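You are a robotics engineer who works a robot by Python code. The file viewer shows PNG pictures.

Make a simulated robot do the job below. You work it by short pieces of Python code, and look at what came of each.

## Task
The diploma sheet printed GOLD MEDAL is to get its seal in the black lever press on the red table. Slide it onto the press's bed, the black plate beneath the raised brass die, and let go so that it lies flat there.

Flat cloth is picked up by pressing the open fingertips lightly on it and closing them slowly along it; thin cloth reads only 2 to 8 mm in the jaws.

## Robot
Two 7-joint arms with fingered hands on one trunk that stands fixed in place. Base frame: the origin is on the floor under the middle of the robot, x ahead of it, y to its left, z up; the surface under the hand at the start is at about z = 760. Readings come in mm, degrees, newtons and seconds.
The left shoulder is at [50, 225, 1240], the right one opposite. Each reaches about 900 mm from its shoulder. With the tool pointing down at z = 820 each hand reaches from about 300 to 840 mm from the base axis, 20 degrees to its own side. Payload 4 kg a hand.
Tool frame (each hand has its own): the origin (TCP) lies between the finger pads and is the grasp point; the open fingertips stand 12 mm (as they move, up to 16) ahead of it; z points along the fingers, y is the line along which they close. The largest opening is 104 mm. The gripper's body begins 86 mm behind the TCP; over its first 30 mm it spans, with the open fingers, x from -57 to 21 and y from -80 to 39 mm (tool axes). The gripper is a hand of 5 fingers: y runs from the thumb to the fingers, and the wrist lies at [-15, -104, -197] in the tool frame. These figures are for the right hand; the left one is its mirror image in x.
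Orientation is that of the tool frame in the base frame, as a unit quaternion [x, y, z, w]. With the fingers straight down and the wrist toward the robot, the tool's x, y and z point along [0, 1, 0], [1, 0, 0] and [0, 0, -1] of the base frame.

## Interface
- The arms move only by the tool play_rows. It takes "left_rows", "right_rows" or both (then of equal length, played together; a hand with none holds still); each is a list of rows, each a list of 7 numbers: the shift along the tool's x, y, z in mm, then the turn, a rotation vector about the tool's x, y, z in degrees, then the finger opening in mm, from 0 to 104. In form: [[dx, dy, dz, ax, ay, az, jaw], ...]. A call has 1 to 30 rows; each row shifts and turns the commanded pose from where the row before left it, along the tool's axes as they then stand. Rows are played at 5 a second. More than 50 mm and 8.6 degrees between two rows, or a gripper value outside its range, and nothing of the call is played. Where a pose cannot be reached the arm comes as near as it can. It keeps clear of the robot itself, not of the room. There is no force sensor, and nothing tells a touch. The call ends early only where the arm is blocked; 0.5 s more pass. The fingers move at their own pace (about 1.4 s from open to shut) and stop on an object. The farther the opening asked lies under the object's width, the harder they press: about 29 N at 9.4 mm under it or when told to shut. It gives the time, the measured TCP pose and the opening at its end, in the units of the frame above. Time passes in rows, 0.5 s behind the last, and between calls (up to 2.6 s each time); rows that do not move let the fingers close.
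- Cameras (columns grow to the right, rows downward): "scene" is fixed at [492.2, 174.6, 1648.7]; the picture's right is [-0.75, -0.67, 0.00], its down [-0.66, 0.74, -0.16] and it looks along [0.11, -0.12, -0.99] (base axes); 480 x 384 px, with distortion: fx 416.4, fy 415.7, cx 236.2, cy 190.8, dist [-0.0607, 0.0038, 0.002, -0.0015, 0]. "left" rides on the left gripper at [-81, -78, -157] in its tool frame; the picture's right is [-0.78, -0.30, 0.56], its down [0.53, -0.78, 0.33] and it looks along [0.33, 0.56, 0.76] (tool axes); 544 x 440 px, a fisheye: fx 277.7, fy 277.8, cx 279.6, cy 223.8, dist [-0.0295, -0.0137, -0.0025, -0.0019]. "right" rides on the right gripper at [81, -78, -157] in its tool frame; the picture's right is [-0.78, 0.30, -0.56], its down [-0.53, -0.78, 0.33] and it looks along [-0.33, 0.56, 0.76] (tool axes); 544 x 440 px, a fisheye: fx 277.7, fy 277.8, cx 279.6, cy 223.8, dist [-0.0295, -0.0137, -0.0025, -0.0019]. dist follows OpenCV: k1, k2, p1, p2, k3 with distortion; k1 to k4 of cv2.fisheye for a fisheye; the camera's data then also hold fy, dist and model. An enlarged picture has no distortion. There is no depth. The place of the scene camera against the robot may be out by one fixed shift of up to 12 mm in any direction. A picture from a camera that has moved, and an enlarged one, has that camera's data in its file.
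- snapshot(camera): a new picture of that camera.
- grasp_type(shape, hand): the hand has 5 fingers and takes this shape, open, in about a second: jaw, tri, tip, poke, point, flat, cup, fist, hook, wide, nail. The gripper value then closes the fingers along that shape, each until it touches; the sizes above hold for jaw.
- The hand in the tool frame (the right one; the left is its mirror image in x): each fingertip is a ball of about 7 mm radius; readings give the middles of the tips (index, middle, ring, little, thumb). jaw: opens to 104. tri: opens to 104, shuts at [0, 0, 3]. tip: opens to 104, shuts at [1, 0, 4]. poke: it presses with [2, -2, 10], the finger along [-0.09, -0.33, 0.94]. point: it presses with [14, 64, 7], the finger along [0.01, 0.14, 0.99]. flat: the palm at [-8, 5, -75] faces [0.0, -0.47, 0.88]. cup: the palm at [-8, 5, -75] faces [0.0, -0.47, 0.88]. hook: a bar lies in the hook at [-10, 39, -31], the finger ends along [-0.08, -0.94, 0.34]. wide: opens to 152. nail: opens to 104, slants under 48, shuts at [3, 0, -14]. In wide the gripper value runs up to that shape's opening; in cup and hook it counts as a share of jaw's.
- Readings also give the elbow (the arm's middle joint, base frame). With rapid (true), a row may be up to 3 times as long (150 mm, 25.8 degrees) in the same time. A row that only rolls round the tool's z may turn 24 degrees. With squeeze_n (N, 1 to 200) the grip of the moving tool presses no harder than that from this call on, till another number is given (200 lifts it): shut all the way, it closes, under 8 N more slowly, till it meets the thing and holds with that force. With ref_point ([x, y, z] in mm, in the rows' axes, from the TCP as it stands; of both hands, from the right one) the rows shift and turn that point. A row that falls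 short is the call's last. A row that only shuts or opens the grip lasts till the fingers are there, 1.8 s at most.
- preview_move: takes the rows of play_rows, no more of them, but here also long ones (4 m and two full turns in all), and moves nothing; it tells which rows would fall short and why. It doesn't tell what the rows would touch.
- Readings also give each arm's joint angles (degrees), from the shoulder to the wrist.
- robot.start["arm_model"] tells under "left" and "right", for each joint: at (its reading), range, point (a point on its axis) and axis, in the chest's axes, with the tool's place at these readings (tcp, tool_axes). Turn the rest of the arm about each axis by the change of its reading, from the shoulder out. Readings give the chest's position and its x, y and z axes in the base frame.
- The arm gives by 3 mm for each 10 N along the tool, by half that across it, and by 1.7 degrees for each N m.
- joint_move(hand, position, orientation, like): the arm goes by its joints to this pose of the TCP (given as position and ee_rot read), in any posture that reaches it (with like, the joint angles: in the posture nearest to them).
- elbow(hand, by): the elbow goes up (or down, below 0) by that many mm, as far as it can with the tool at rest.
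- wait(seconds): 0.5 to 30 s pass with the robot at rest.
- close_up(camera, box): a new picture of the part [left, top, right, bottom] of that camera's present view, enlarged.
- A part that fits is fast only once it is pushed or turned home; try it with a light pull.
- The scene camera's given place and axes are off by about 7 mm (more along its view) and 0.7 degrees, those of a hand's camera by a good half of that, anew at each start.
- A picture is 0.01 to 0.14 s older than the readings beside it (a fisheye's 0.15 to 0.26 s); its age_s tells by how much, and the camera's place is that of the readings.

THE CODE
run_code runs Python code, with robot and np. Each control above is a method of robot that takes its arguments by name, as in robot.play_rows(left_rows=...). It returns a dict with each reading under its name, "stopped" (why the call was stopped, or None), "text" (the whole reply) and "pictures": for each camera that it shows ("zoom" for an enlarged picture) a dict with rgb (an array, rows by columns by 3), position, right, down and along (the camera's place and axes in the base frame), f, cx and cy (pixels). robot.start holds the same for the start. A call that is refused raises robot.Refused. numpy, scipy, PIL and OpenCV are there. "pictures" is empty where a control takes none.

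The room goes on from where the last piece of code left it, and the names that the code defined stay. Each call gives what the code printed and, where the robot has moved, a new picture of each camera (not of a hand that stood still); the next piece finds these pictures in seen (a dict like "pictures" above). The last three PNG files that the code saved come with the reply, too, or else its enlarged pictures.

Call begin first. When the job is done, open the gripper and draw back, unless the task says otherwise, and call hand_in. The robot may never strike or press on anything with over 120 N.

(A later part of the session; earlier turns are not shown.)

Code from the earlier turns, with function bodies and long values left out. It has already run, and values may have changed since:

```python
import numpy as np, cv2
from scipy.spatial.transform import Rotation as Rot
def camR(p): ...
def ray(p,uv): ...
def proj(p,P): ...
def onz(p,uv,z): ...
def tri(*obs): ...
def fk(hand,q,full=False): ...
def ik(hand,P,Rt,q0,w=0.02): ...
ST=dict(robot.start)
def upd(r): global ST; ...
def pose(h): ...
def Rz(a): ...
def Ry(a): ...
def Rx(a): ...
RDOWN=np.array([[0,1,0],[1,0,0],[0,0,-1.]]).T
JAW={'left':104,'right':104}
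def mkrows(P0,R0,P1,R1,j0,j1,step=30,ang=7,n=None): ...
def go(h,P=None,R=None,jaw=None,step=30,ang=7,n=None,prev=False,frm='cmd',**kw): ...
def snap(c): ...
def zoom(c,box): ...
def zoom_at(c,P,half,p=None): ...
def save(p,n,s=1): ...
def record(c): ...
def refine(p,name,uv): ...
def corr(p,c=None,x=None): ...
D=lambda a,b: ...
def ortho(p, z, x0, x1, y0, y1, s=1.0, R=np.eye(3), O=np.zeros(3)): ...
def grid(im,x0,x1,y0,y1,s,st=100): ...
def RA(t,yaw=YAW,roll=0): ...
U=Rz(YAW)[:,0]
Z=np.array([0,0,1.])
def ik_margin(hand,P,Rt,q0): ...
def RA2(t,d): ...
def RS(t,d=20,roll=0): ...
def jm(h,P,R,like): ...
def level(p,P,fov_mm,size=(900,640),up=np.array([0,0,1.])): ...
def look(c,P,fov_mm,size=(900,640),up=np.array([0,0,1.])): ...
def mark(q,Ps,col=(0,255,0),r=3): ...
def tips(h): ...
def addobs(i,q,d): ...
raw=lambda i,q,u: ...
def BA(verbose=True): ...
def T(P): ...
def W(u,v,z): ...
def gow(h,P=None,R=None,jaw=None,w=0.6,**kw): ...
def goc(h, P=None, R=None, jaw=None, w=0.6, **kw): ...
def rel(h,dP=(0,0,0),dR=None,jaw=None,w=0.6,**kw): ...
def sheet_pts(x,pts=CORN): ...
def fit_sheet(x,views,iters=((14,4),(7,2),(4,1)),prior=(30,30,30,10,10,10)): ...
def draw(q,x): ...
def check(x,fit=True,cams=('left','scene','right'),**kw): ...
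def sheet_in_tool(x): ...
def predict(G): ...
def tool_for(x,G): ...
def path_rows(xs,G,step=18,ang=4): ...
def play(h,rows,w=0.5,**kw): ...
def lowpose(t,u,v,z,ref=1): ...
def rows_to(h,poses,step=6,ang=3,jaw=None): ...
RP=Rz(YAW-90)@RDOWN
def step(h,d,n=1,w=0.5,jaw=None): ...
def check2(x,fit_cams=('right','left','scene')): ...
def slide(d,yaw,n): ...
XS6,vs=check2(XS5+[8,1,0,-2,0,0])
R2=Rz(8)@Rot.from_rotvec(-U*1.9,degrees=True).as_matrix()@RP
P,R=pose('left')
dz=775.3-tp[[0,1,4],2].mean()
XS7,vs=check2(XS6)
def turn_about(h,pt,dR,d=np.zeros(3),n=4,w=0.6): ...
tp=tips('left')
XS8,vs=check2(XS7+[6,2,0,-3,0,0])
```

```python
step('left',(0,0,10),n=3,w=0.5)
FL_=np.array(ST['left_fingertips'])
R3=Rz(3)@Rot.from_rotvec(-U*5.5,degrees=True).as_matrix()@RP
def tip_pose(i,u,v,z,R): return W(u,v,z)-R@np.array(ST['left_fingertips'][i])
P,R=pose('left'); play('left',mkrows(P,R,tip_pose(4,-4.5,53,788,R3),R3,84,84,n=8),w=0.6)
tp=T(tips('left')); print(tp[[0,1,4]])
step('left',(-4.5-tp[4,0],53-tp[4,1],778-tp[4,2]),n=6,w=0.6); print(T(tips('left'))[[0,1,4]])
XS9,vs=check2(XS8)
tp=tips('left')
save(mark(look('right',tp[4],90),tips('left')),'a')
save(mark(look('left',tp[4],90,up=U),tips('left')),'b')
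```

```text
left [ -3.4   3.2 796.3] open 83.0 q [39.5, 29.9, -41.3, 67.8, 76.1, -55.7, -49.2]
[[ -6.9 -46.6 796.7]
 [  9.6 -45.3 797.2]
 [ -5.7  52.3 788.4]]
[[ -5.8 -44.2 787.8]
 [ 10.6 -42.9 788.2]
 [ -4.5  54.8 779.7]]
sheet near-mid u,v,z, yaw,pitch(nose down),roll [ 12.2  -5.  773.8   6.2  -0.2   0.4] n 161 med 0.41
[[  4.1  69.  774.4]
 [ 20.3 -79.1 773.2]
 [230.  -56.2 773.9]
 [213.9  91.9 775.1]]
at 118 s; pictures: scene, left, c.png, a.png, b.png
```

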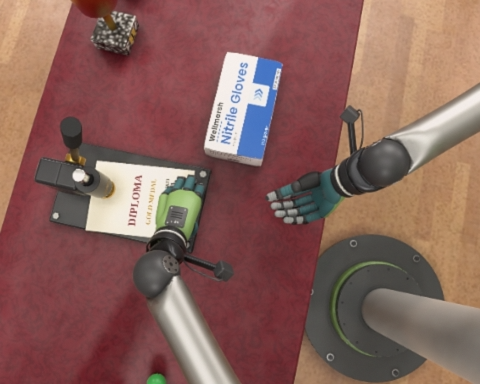

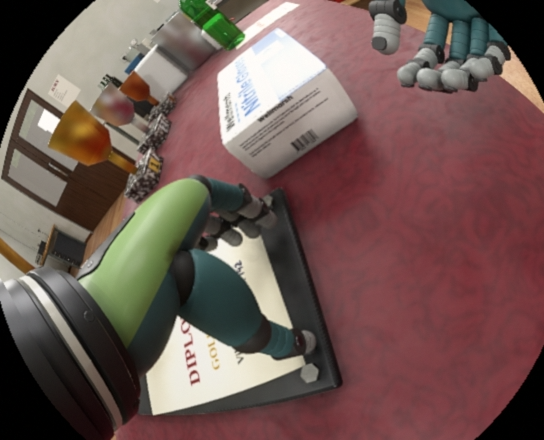

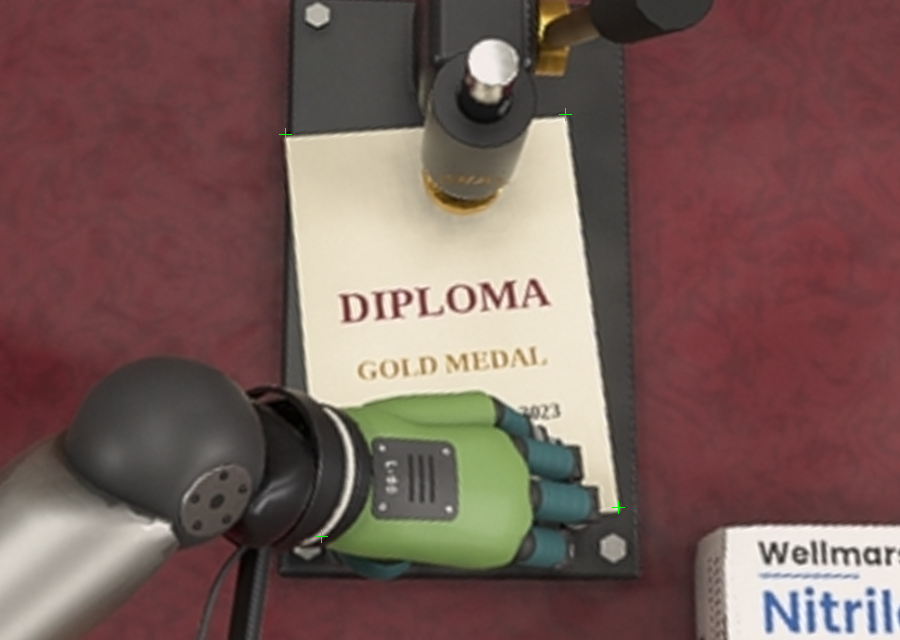

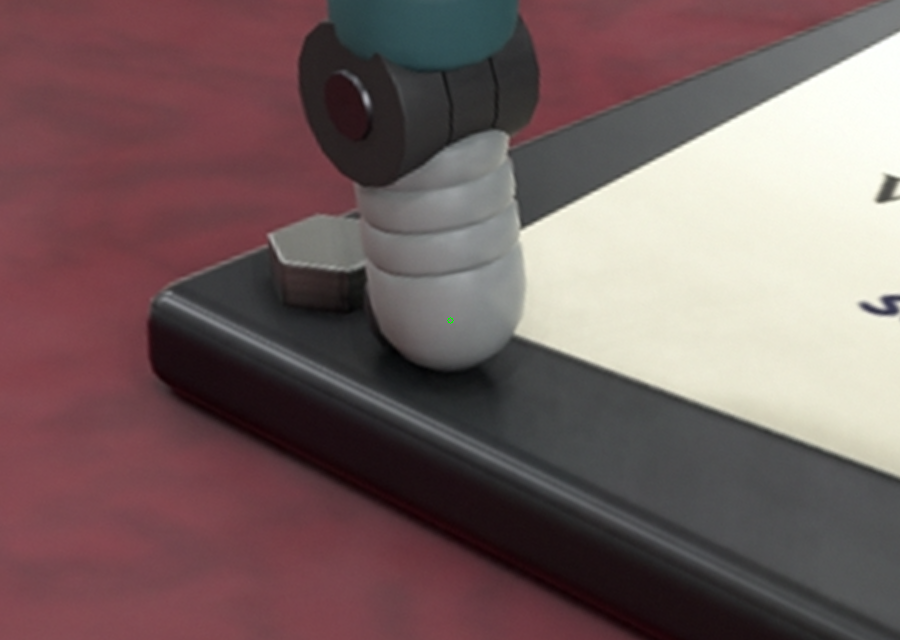

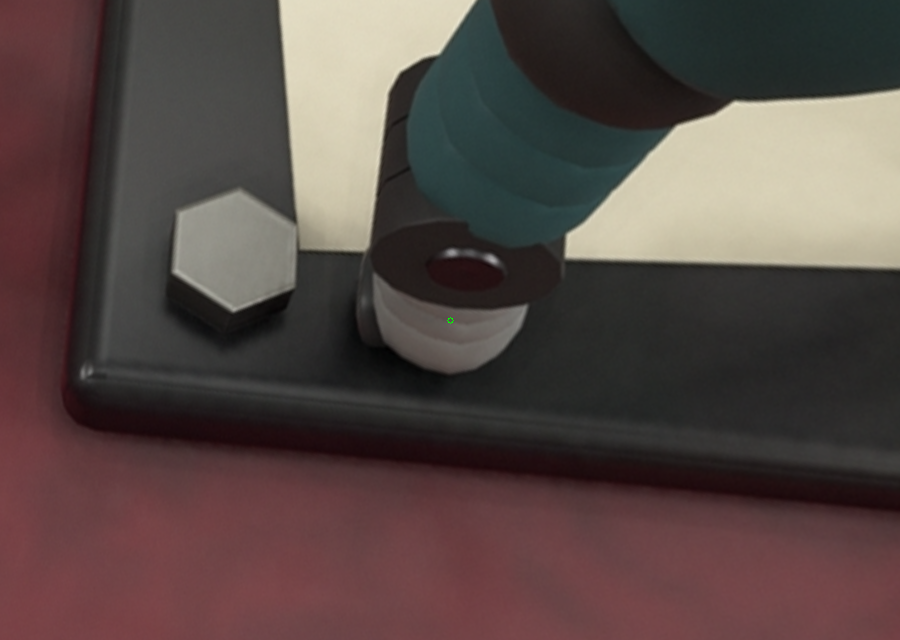

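```python
step('left',(0,0,-1.0),w=0.5)
step('left',(20,0,0),n=10,w=0.6); print(T(tips('left'))[[0,1,4]])
XS10,vs=check2(XS9+[7,0,0,-0.5,0,0])
save(mark(look('left',tips('left')[4],90,up=U),tips('left')),'b')
```

```text
[[ 15.  -43.8 786.7]
 [ 31.5 -42.3 787.1]
 [ 16.7  56.  779.4]]
sheet near-mid u,v,z, yaw,pitch(nose down),roll [ 24.4   3.9 773.9   2.   -0.    0.4] n 149 med 0.44
[[ 21.9  78.3 774.5]
 [ 27.  -70.6 773.3]
 [237.9 -63.3 773.4]
 [232.8  85.6 774.6]]
at 122 s; pictures: scene, left, a.png, c.png, b.png
```

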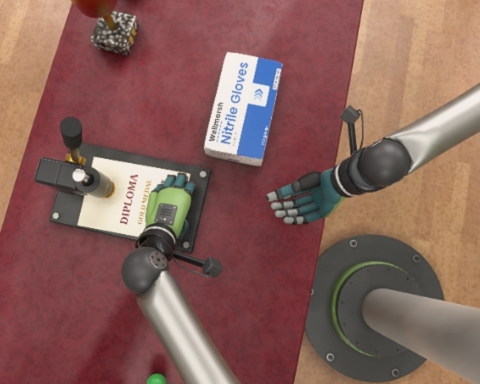

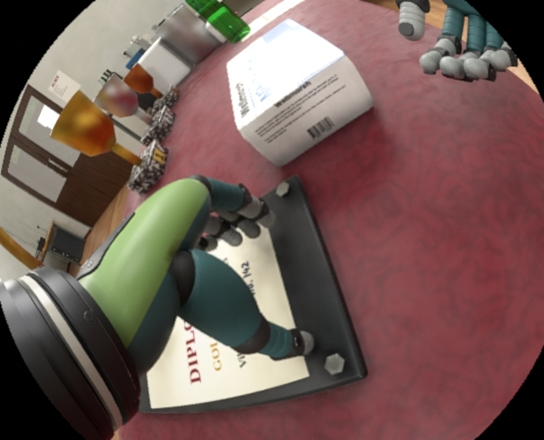

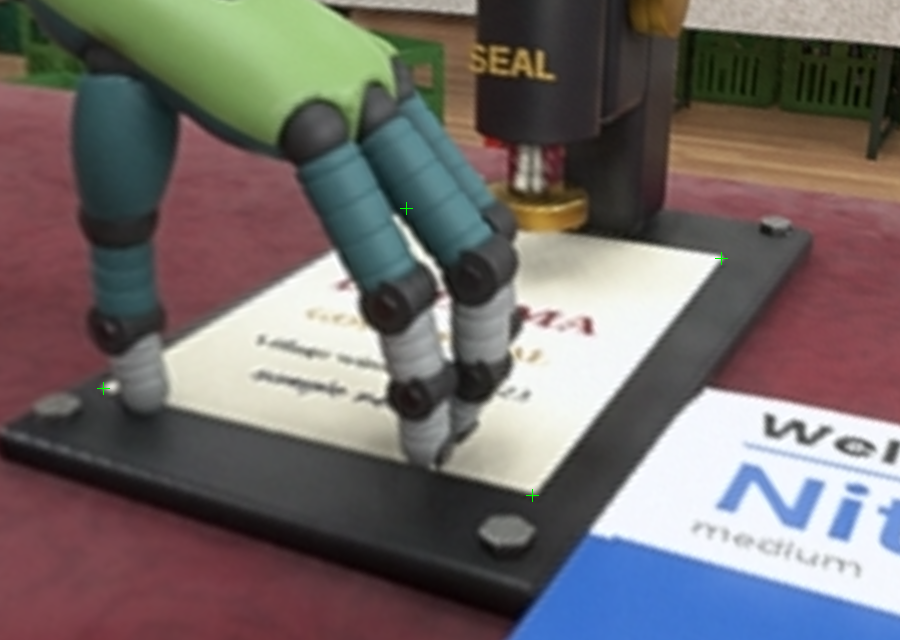

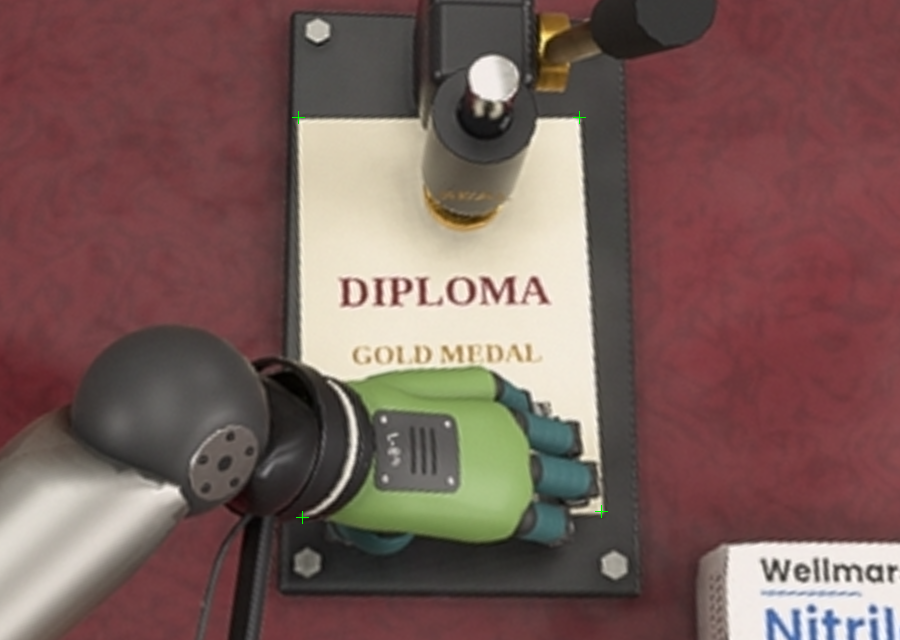

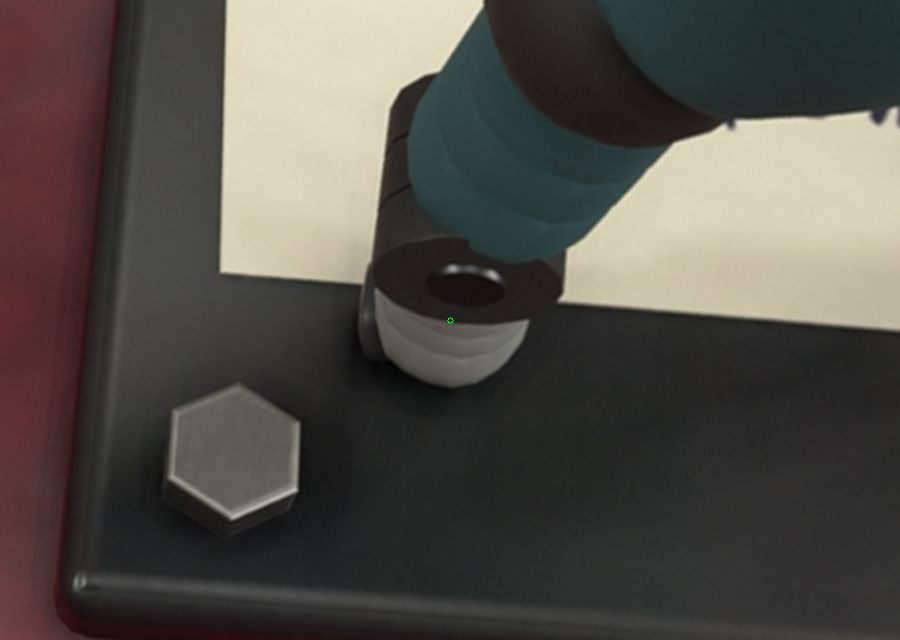

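```python
step('left',(3,0,0),n=3,w=0.5)
step('left',(-8,0,0),n=3,w=0.5)
step('left',(-2,0,15),n=3,w=0.5)
rows=rows_to('left',[(W(-5,10,860),R3),(W(-10,110,900),Rz(-45)@Ry(-15)@RDOWN),(np.array([520,330,900.]),Rz(-20)@Ry(-40)@RDOWN)],step=20,ang=6)
ok=play('left',rows,w=1.0)
XS11,vs=check2(XS10+[2,1,0,-0.7,0,0])
```

```text
left [-18.3 190.6 901.3] open 83.6 q [-14.5, 53.3, -4.6, 109.1, 67.7, -7.1, -18.7]
sheet near-mid u,v,z, yaw,pitch(nose down),roll [ 23.9   5.6 773.8   1.3  -0.    0.4] n 227 med 0.37
[[ 22.2  80.1 774.4]
 [ 25.6 -68.8 773.3]
 [236.6 -64.  773.4]
 [233.1  85.  774.5]]
at 131 s; pictures: scene, left, a.png, b.png, c.png
```

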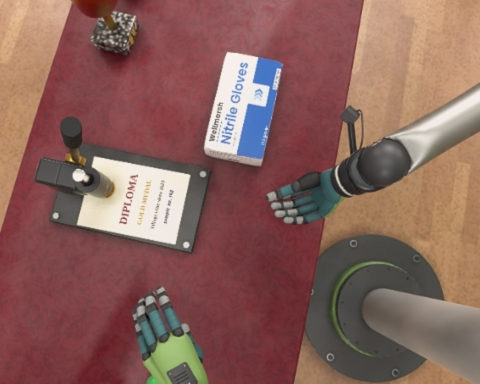

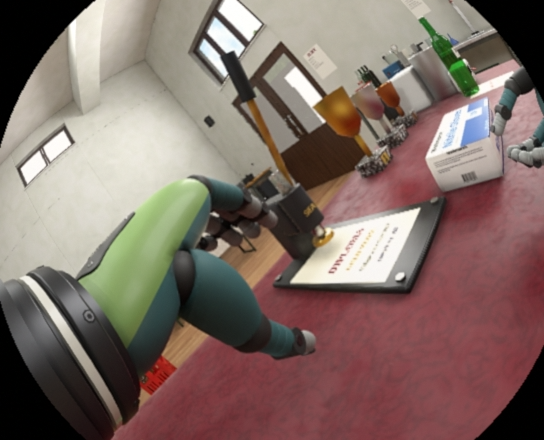

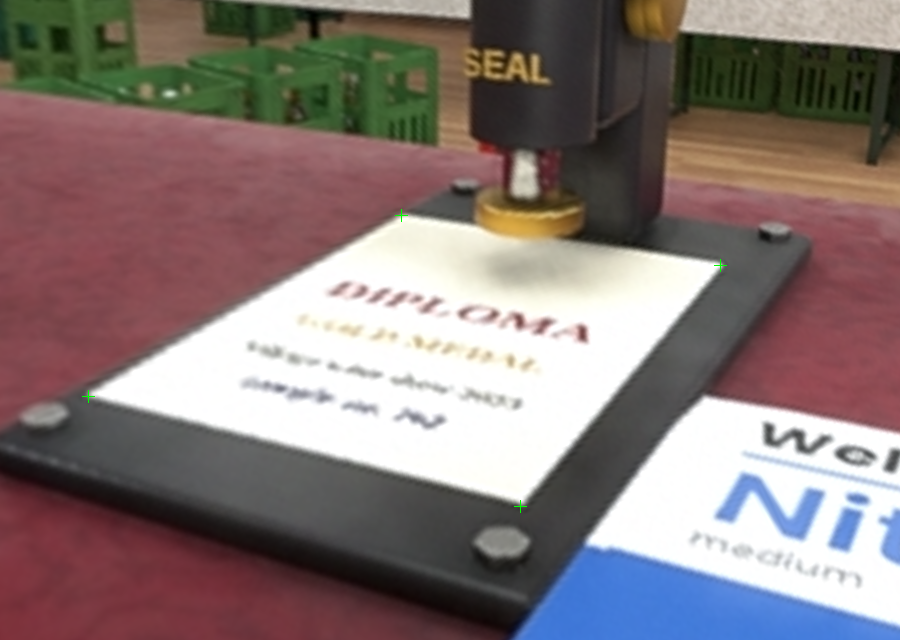

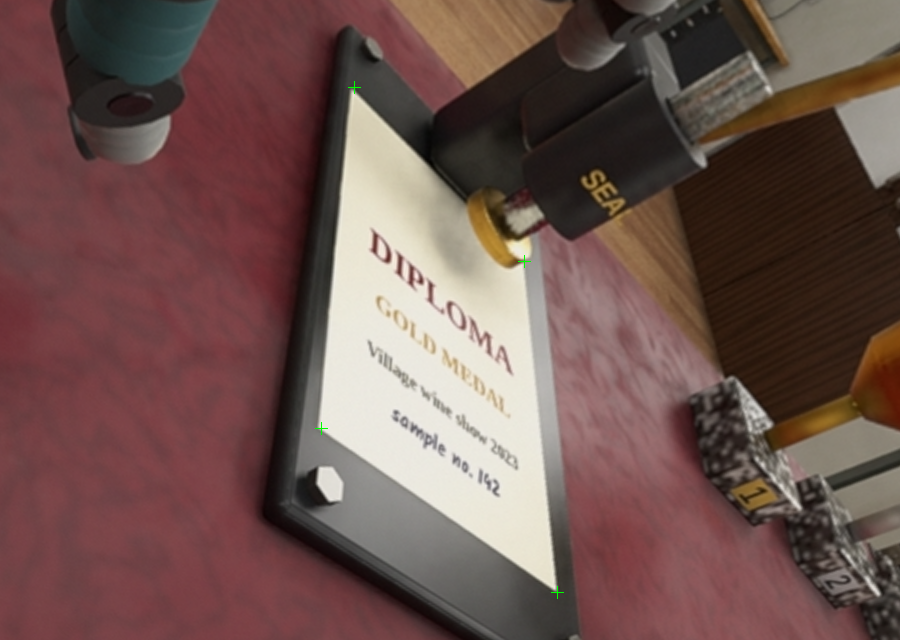

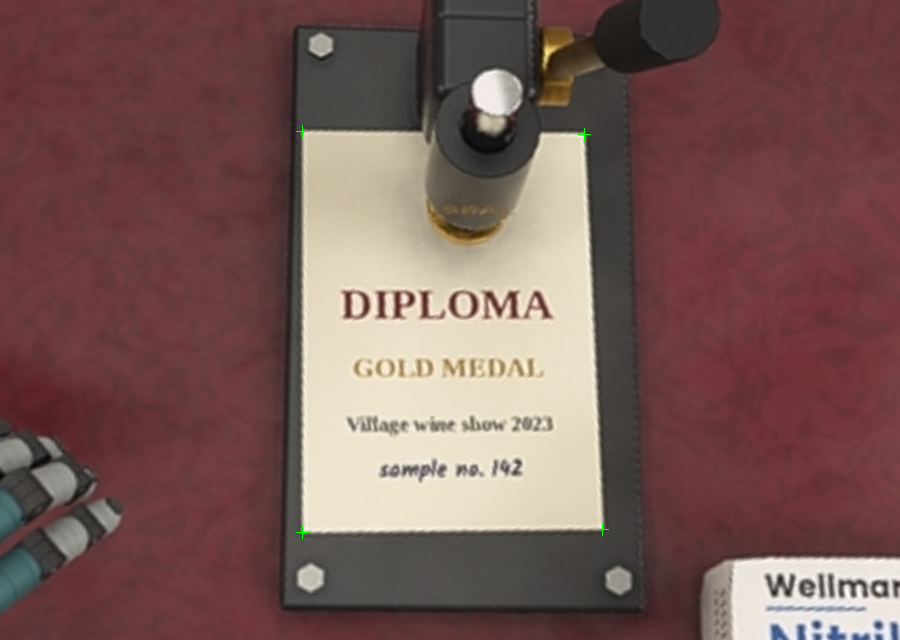

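```python
R4=Rz(8)@Rot.from_rotvec(-U*5.5,degrees=True).as_matrix()@RP
rows=rows_to('left',[(W(10,100,890),Rz(-45)@Ry(-15)@RDOWN),(tip_pose(4,55,45,850,R4),R4),(tip_pose(4,60,45,790,R4),R4)],step=20,ang=6)
ok=play('left',rows,w=0.8)
if ok:
    tp=T(tips('left')); print(tp)
    step('left',(0,0,777.5-tp[4,2]),n=6,w=0.6); print(T(tips('left'))[[0,1,4]])
    step('left',(0,-10,0),n=6,w=0.6); print(T(tips('left'))[[0,1,4]])
    XS12,vs=check2(XS11+[0,-4,0,0,0,0])
```

```text
left [ 64.5  -2.5 795.7] open 83.6 q [48.2, 24.1, -41.5, 48.7, 78.7, -54.5, -55.6]
[[ 65.6 -52.4 795.7]
 [ 81.9 -49.6 796.2]
 [ 98.8 -48.3 800.5]
 [113.3 -43.2 815.4]
 [ 57.7  46.3 788.1]]
[[ 64.4 -51.9 787.3]
 [ 80.7 -49.  787.8]
 [ 56.   47.9 779.8]]
[[ 66.2 -60.8 787.2]
 [ 82.4 -57.9 787.7]
 [ 57.5  37.8 780.4]]
sheet near-mid u,v,z, yaw,pitch(nose down),roll [ 27.4   4.2 774.7   1.3  -0.    0.4] n 96 med 0.3
[[ 25.8  78.7 775.2]
 [ 29.1 -70.3 774.1]
 [240.  -65.6 774.1]
 [236.7  83.3 775.3]]
at 140 s; pictures: scene, left, a.png, b.png, c.png
```

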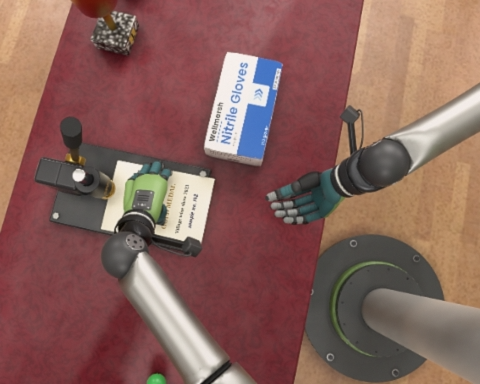

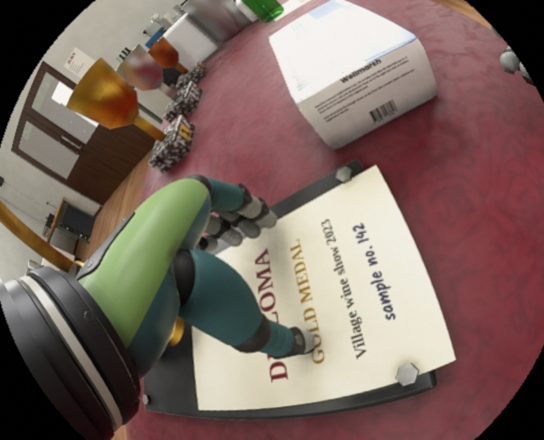

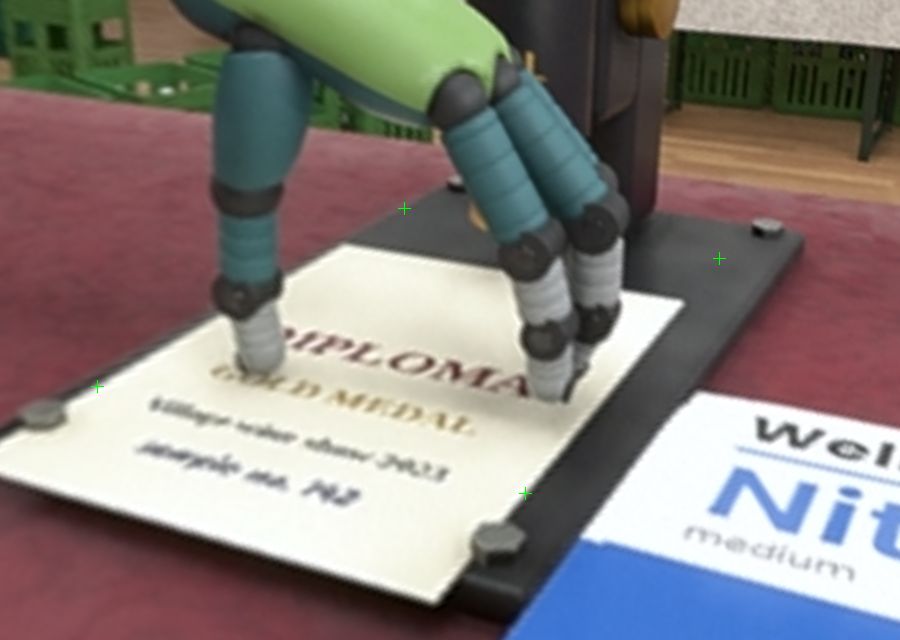

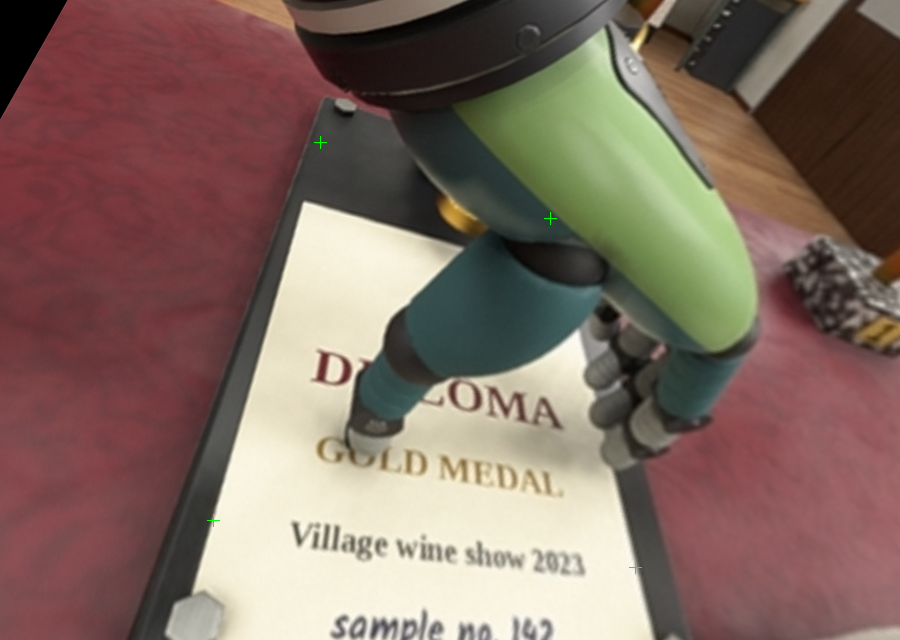

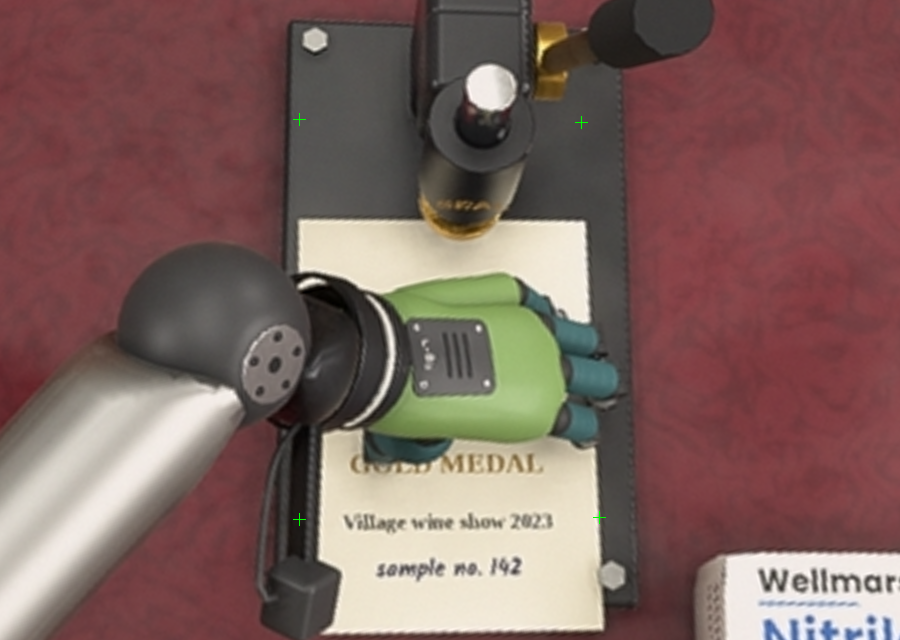

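```python
XS12,vs=check2(np.array([-27,2,773.5,1.5,0,0.]))
step('left',(0,0,25),n=4,w=0.6)
XS13,vs=check2(XS12)
upd(robot.wait(seconds=5))
XS14,vs=check2(XS13)
```

```text
sheet near-mid u,v,z, yaw,pitch(nose down),roll [-28.1   3.3 774.4   1.1  -0.2   0. ] n 201 med 0.23
[[-29.6  77.7 774.5]
 [-26.6 -71.2 774.4]
 [184.4 -67.  775. ]
 [181.4  82.  775.1]]
sheet near-mid u,v,z, yaw,pitch(nose down),roll [-27.9   4.6 772.1   0.9  -0.5   0. ] n 205 med 0.58
[[-29.1  79.  772.1]
 [-26.7 -69.9 772. ]
 [184.2 -66.6 773.9]
 [181.9  82.4 774. ]]
sheet near-mid u,v,z, yaw,pitch(nose down),roll [-27.8   4.6 772.1   0.9  -0.5   0. ] n 206 med 0.53
[[-29.   79.1 772.1]
 [-26.7 -69.9 772. ]
 [184.3 -66.6 773.9]
 [182.   82.3 774. ]]
at 147 s; pictures: scene, left, a.png, b.png, c.png
```

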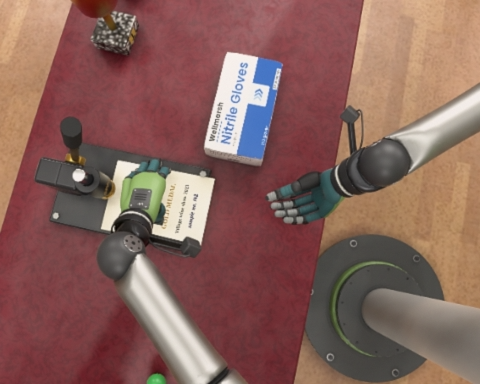

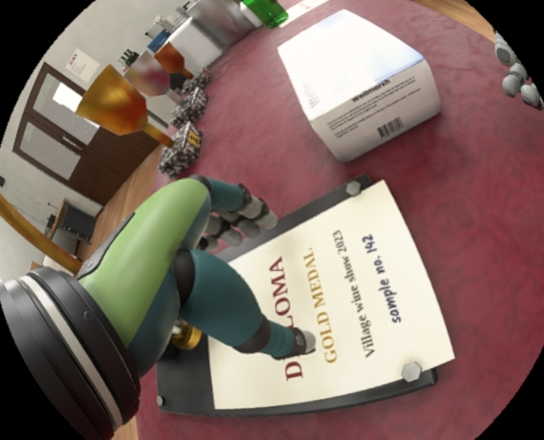

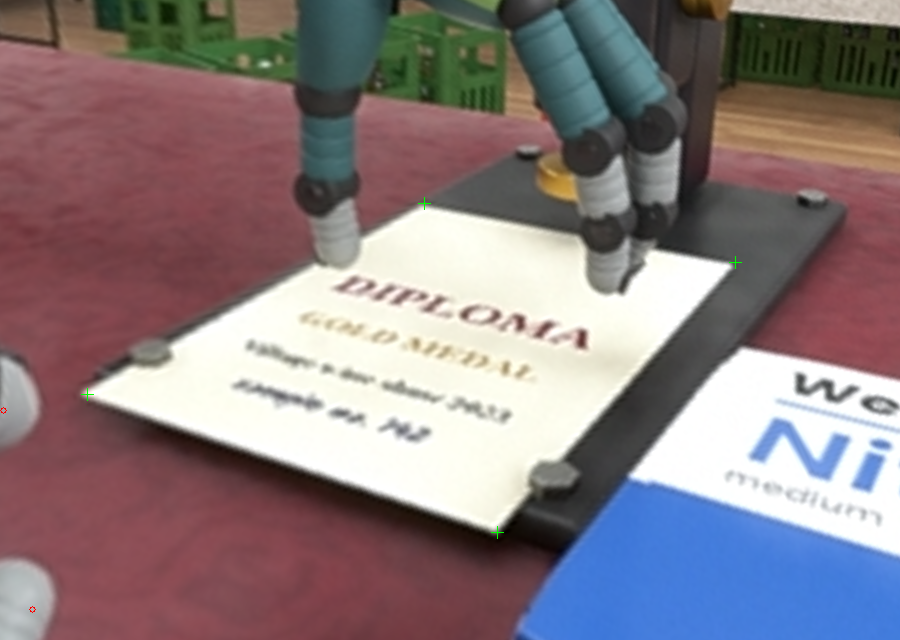

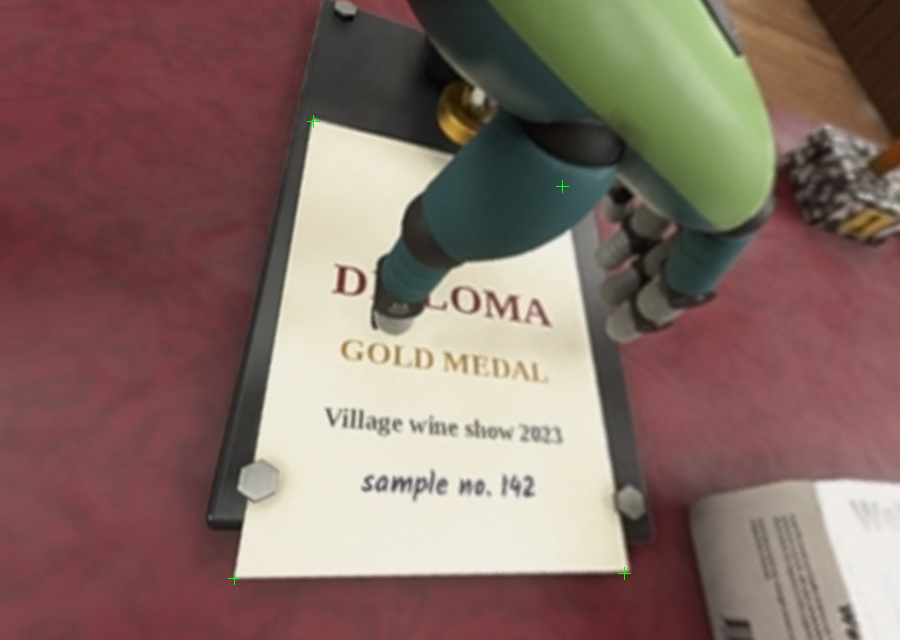

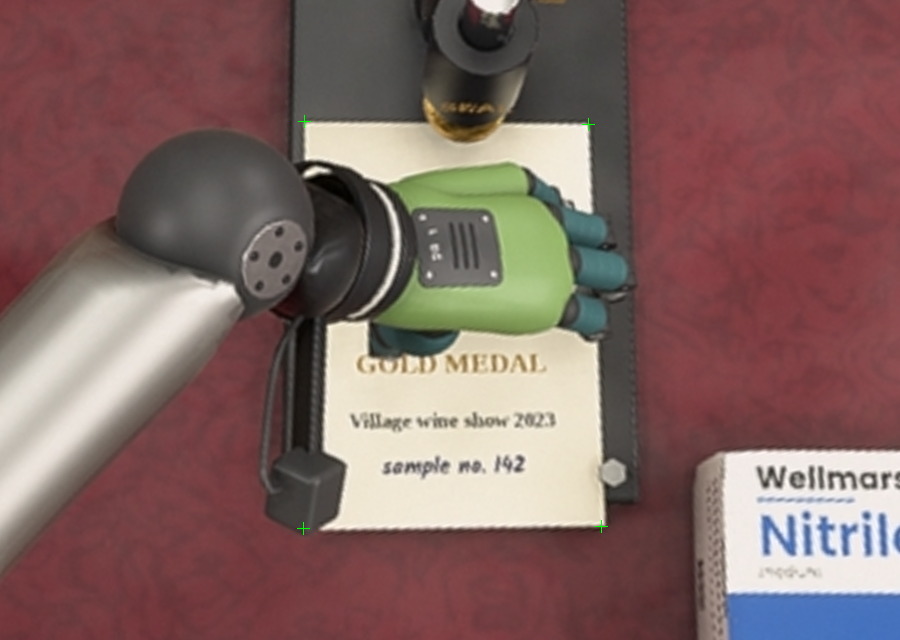

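```python
step('right',(-25,-10,0),n=3,w=0.5)
R5=Rz(45)@Rot.from_rotvec(-U*5.5,degrees=True).as_matrix()@RP
rows=rows_to('left',[(tip_pose(4,-20,15,815,R5),R5),(tip_pose(4,-41,6,800,R5),R5)],step=12,ang=5)
ok=play('left',rows,w=0.8)
tp=T(tips('left')); print(tp)
step('left',(-41-tp[4,0],6-tp[4,1],777-tp[4,2]),n=6,w=0.6); print(T(tips('left')))
XS15,vs=check2(XS14)
save(mark(look('right',tips('left')[4],120),tips('left')),'a')
save(mark(look('left',tips('left')[4],120),tips('left')),'b')
```

```text
left [ -5.7 -29.  811.2] open 82.7 q [34.9, 26.7, -43.8, 83.4, 26.6, -53.9, 22.3]
[[ 25.2 -68.3 811.5]
 [ 36.5 -56.3 811.9]
 [ 49.2 -45.1 816.2]
 [ 57.8 -32.2 831.1]
 [-40.6   5.8 803.4]]
[[ 24.7 -67.7 782. ]
 [ 35.9 -55.6 782.4]
 [ 48.7 -44.4 786.7]
 [ 57.2 -31.5 801.6]
 [-41.2   6.5 773.9]]
sheet near-mid u,v,z, yaw,pitch(nose down),roll [-27.4   3.6 771.    1.   -0.3   0.1] n 128 med 0.27
[[-28.7  78.1 771. ]
 [-26.  -70.9 770.9]
 [184.9 -67.1 772.1]
 [182.2  81.9 772.3]]
at 154 s; pictures: scene, right, left, c.png, a.png, b.png
```

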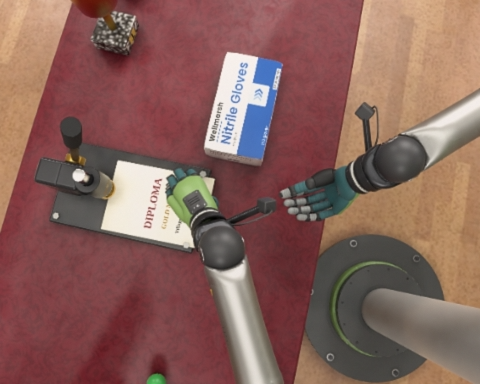

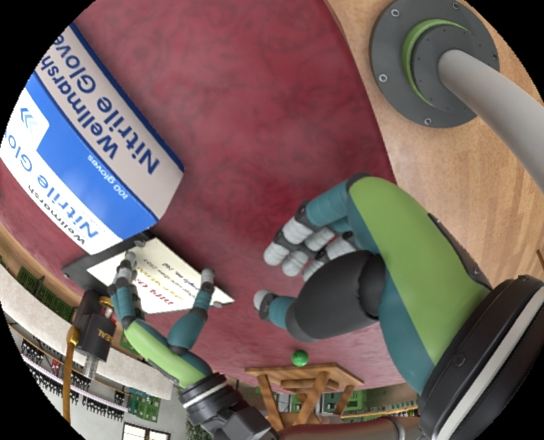

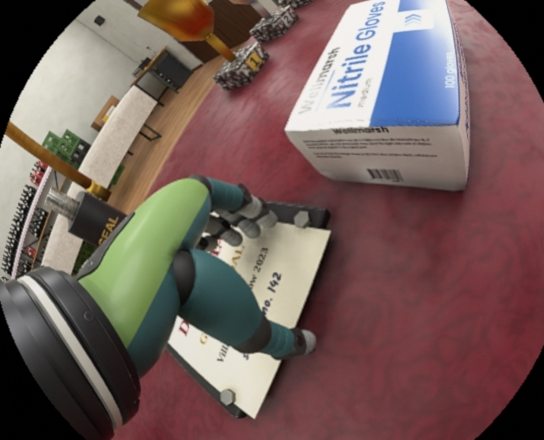

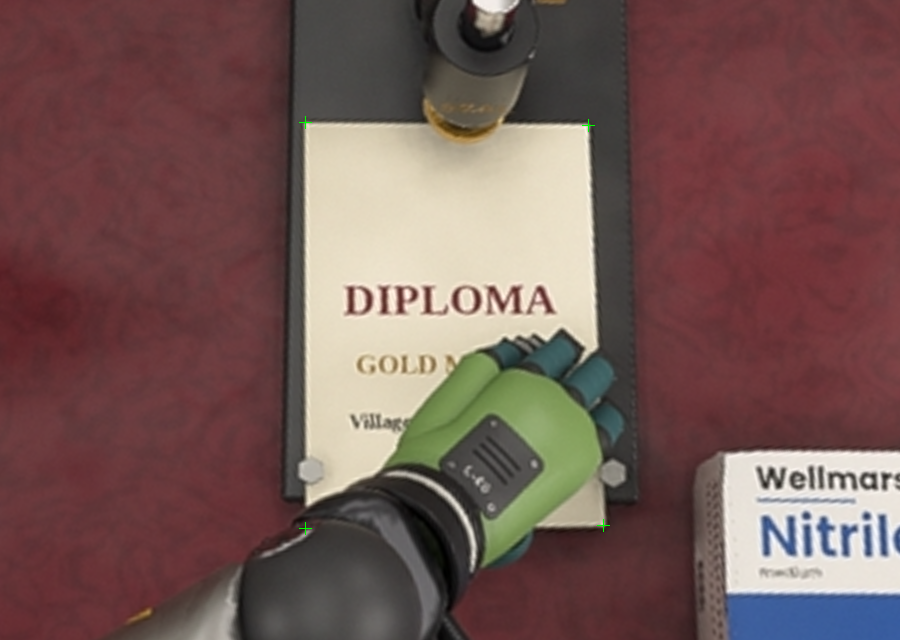

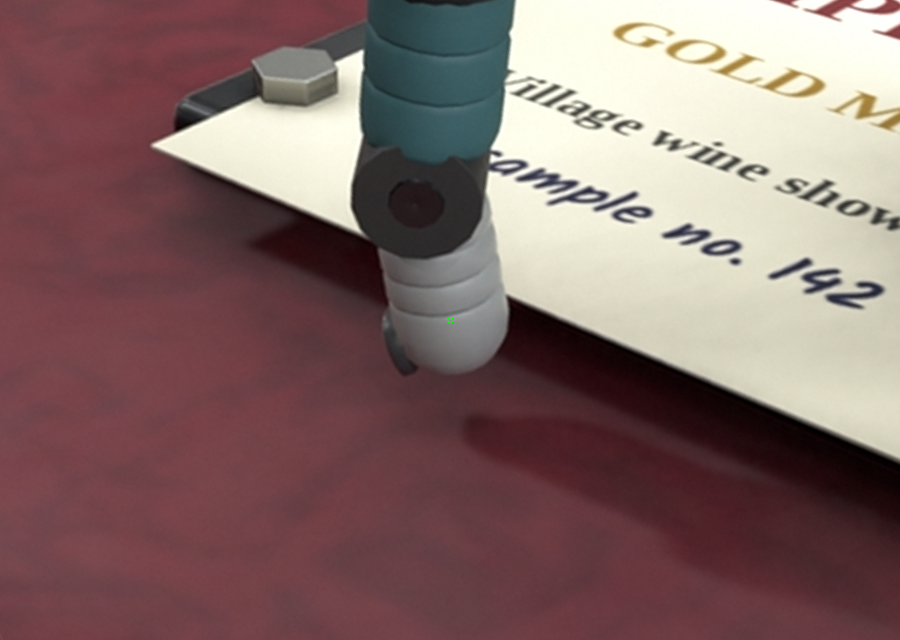

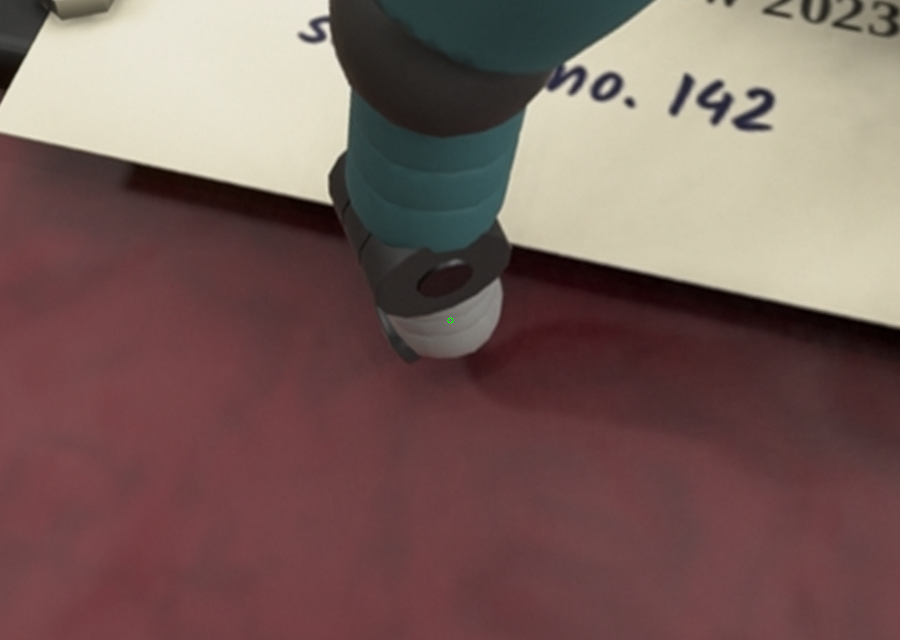

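```python
step('left',(4,-1,2.5),n=2,w=0.5); print(T(tips('left'))[[0,4]])
step('left',(13,0,0),n=6,w=0.6); print(T(tips('left'))[[0,4]])
XS16,vs=check2(XS15+[10,0,0,0,0,0])
save(mark(look('right',tips('left')[4],120),tips('left')),'a')
```

```text
[[ 28.7 -69.  784.2]
 [-37.1   5.2 775.9]]
[[ 42.5 -69.1 783.8]
 [-23.3   5.  775.5]]
sheet near-mid u,v,z, yaw,pitch(nose down),roll [-14.8   4.4 771.    0.8  -0.3   0.1] n 151 med 0.4
[[-15.8  78.9 771.1]
 [-13.8 -70.1 770.9]
 [197.2 -67.3 772. ]
 [195.2  81.7 772.2]]
at 157 s; pictures: scene, left, b.png, c.png, a.png
```

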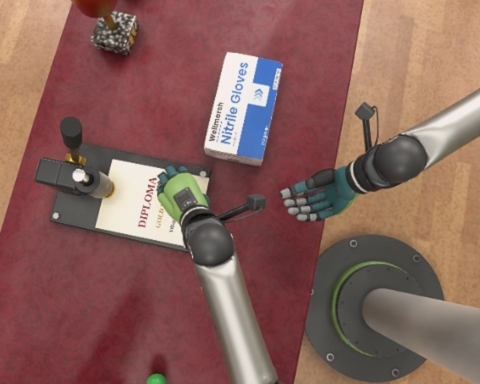

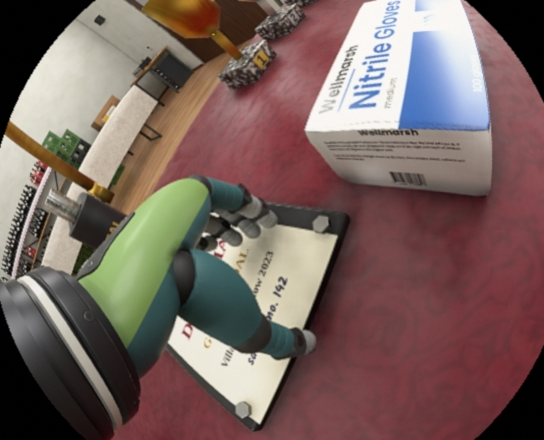

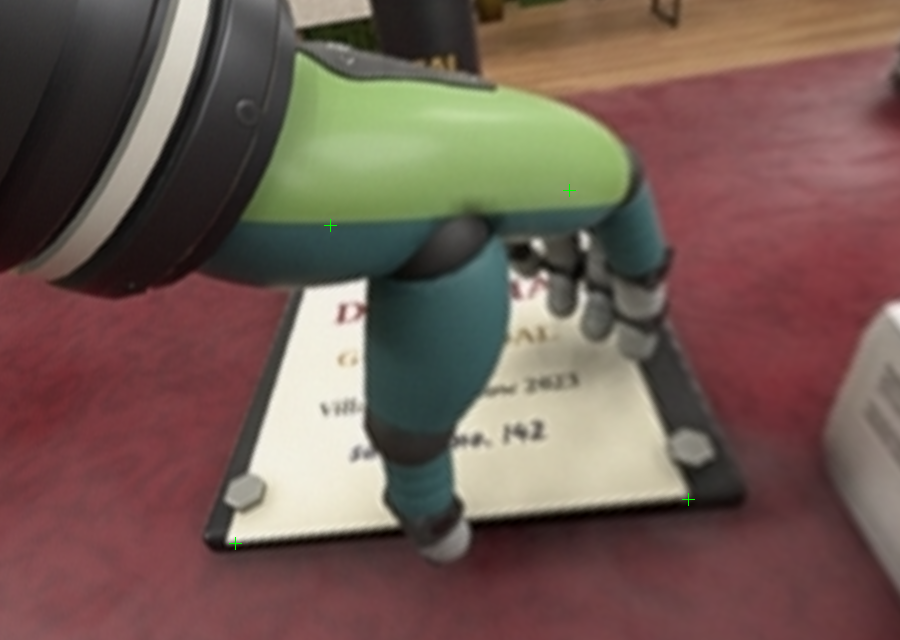

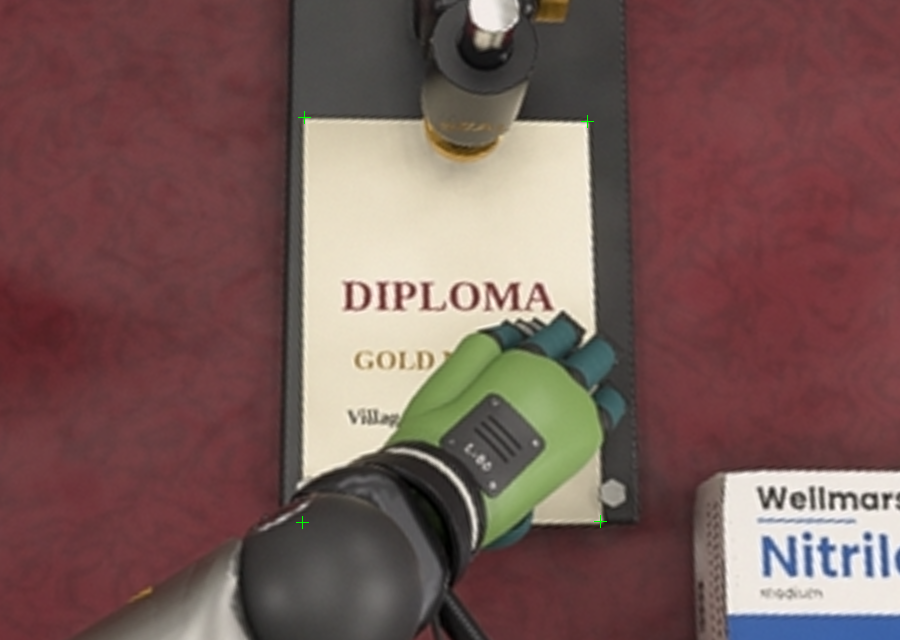

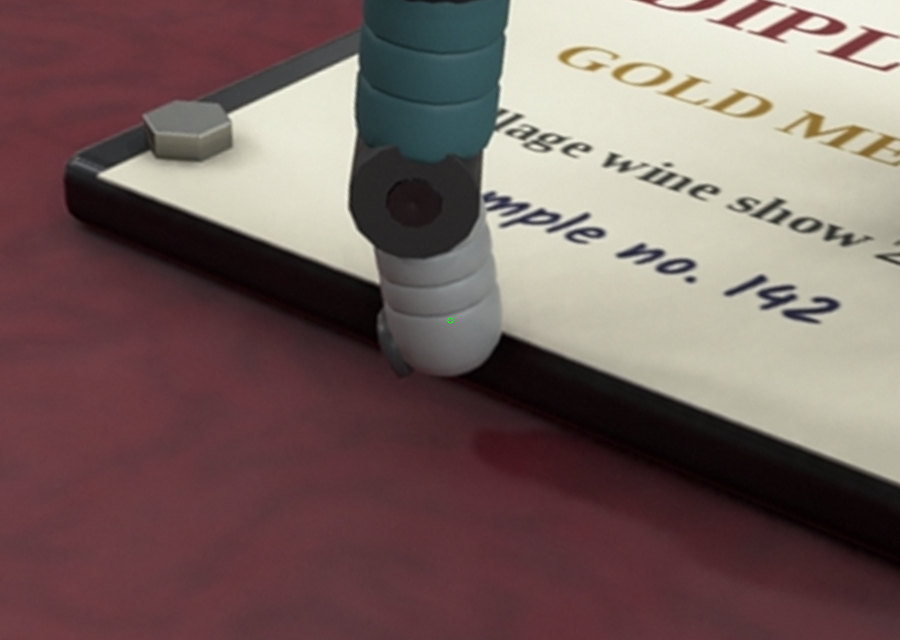

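```python
step('left',(5,0,2.5),n=4,w=0.5); print(T(tips('left'))[[0,4]])
step('left',(7,0,0.5),n=5,w=0.5); print(T(tips('left'))[[0,4]])
step('left',(8,0,-0.5),n=5,w=0.6); print(T(tips('left'))[[0,4]])
XS17,vs=check2(XS16+[16,0,0,0,0,0])
save(mark(look('right',tips('left')[4],120),tips('left')),'a')
```

```text
[[ 47.7 -68.7 786.8]
 [-18.1   5.4 778.5]]
[[ 52.2 -69.8 787. ]
 [-16.1   4.4 778.8]]
[[ 55.7 -70.4 784.8]
 [-16.5   3.2 778.6]]
sheet near-mid u,v,z, yaw,pitch(nose down),roll [-12.1   5.4 773.7   0.6  -0.2   0.4] n 148 med 0.3
[[-12.9  79.9 774.2]
 [-11.3 -69.1 773.3]
 [199.7 -66.8 774. ]
 [198.1  82.2 775. ]]
at 163 s; pictures: scene, left, b.png, c.png, a.png
```

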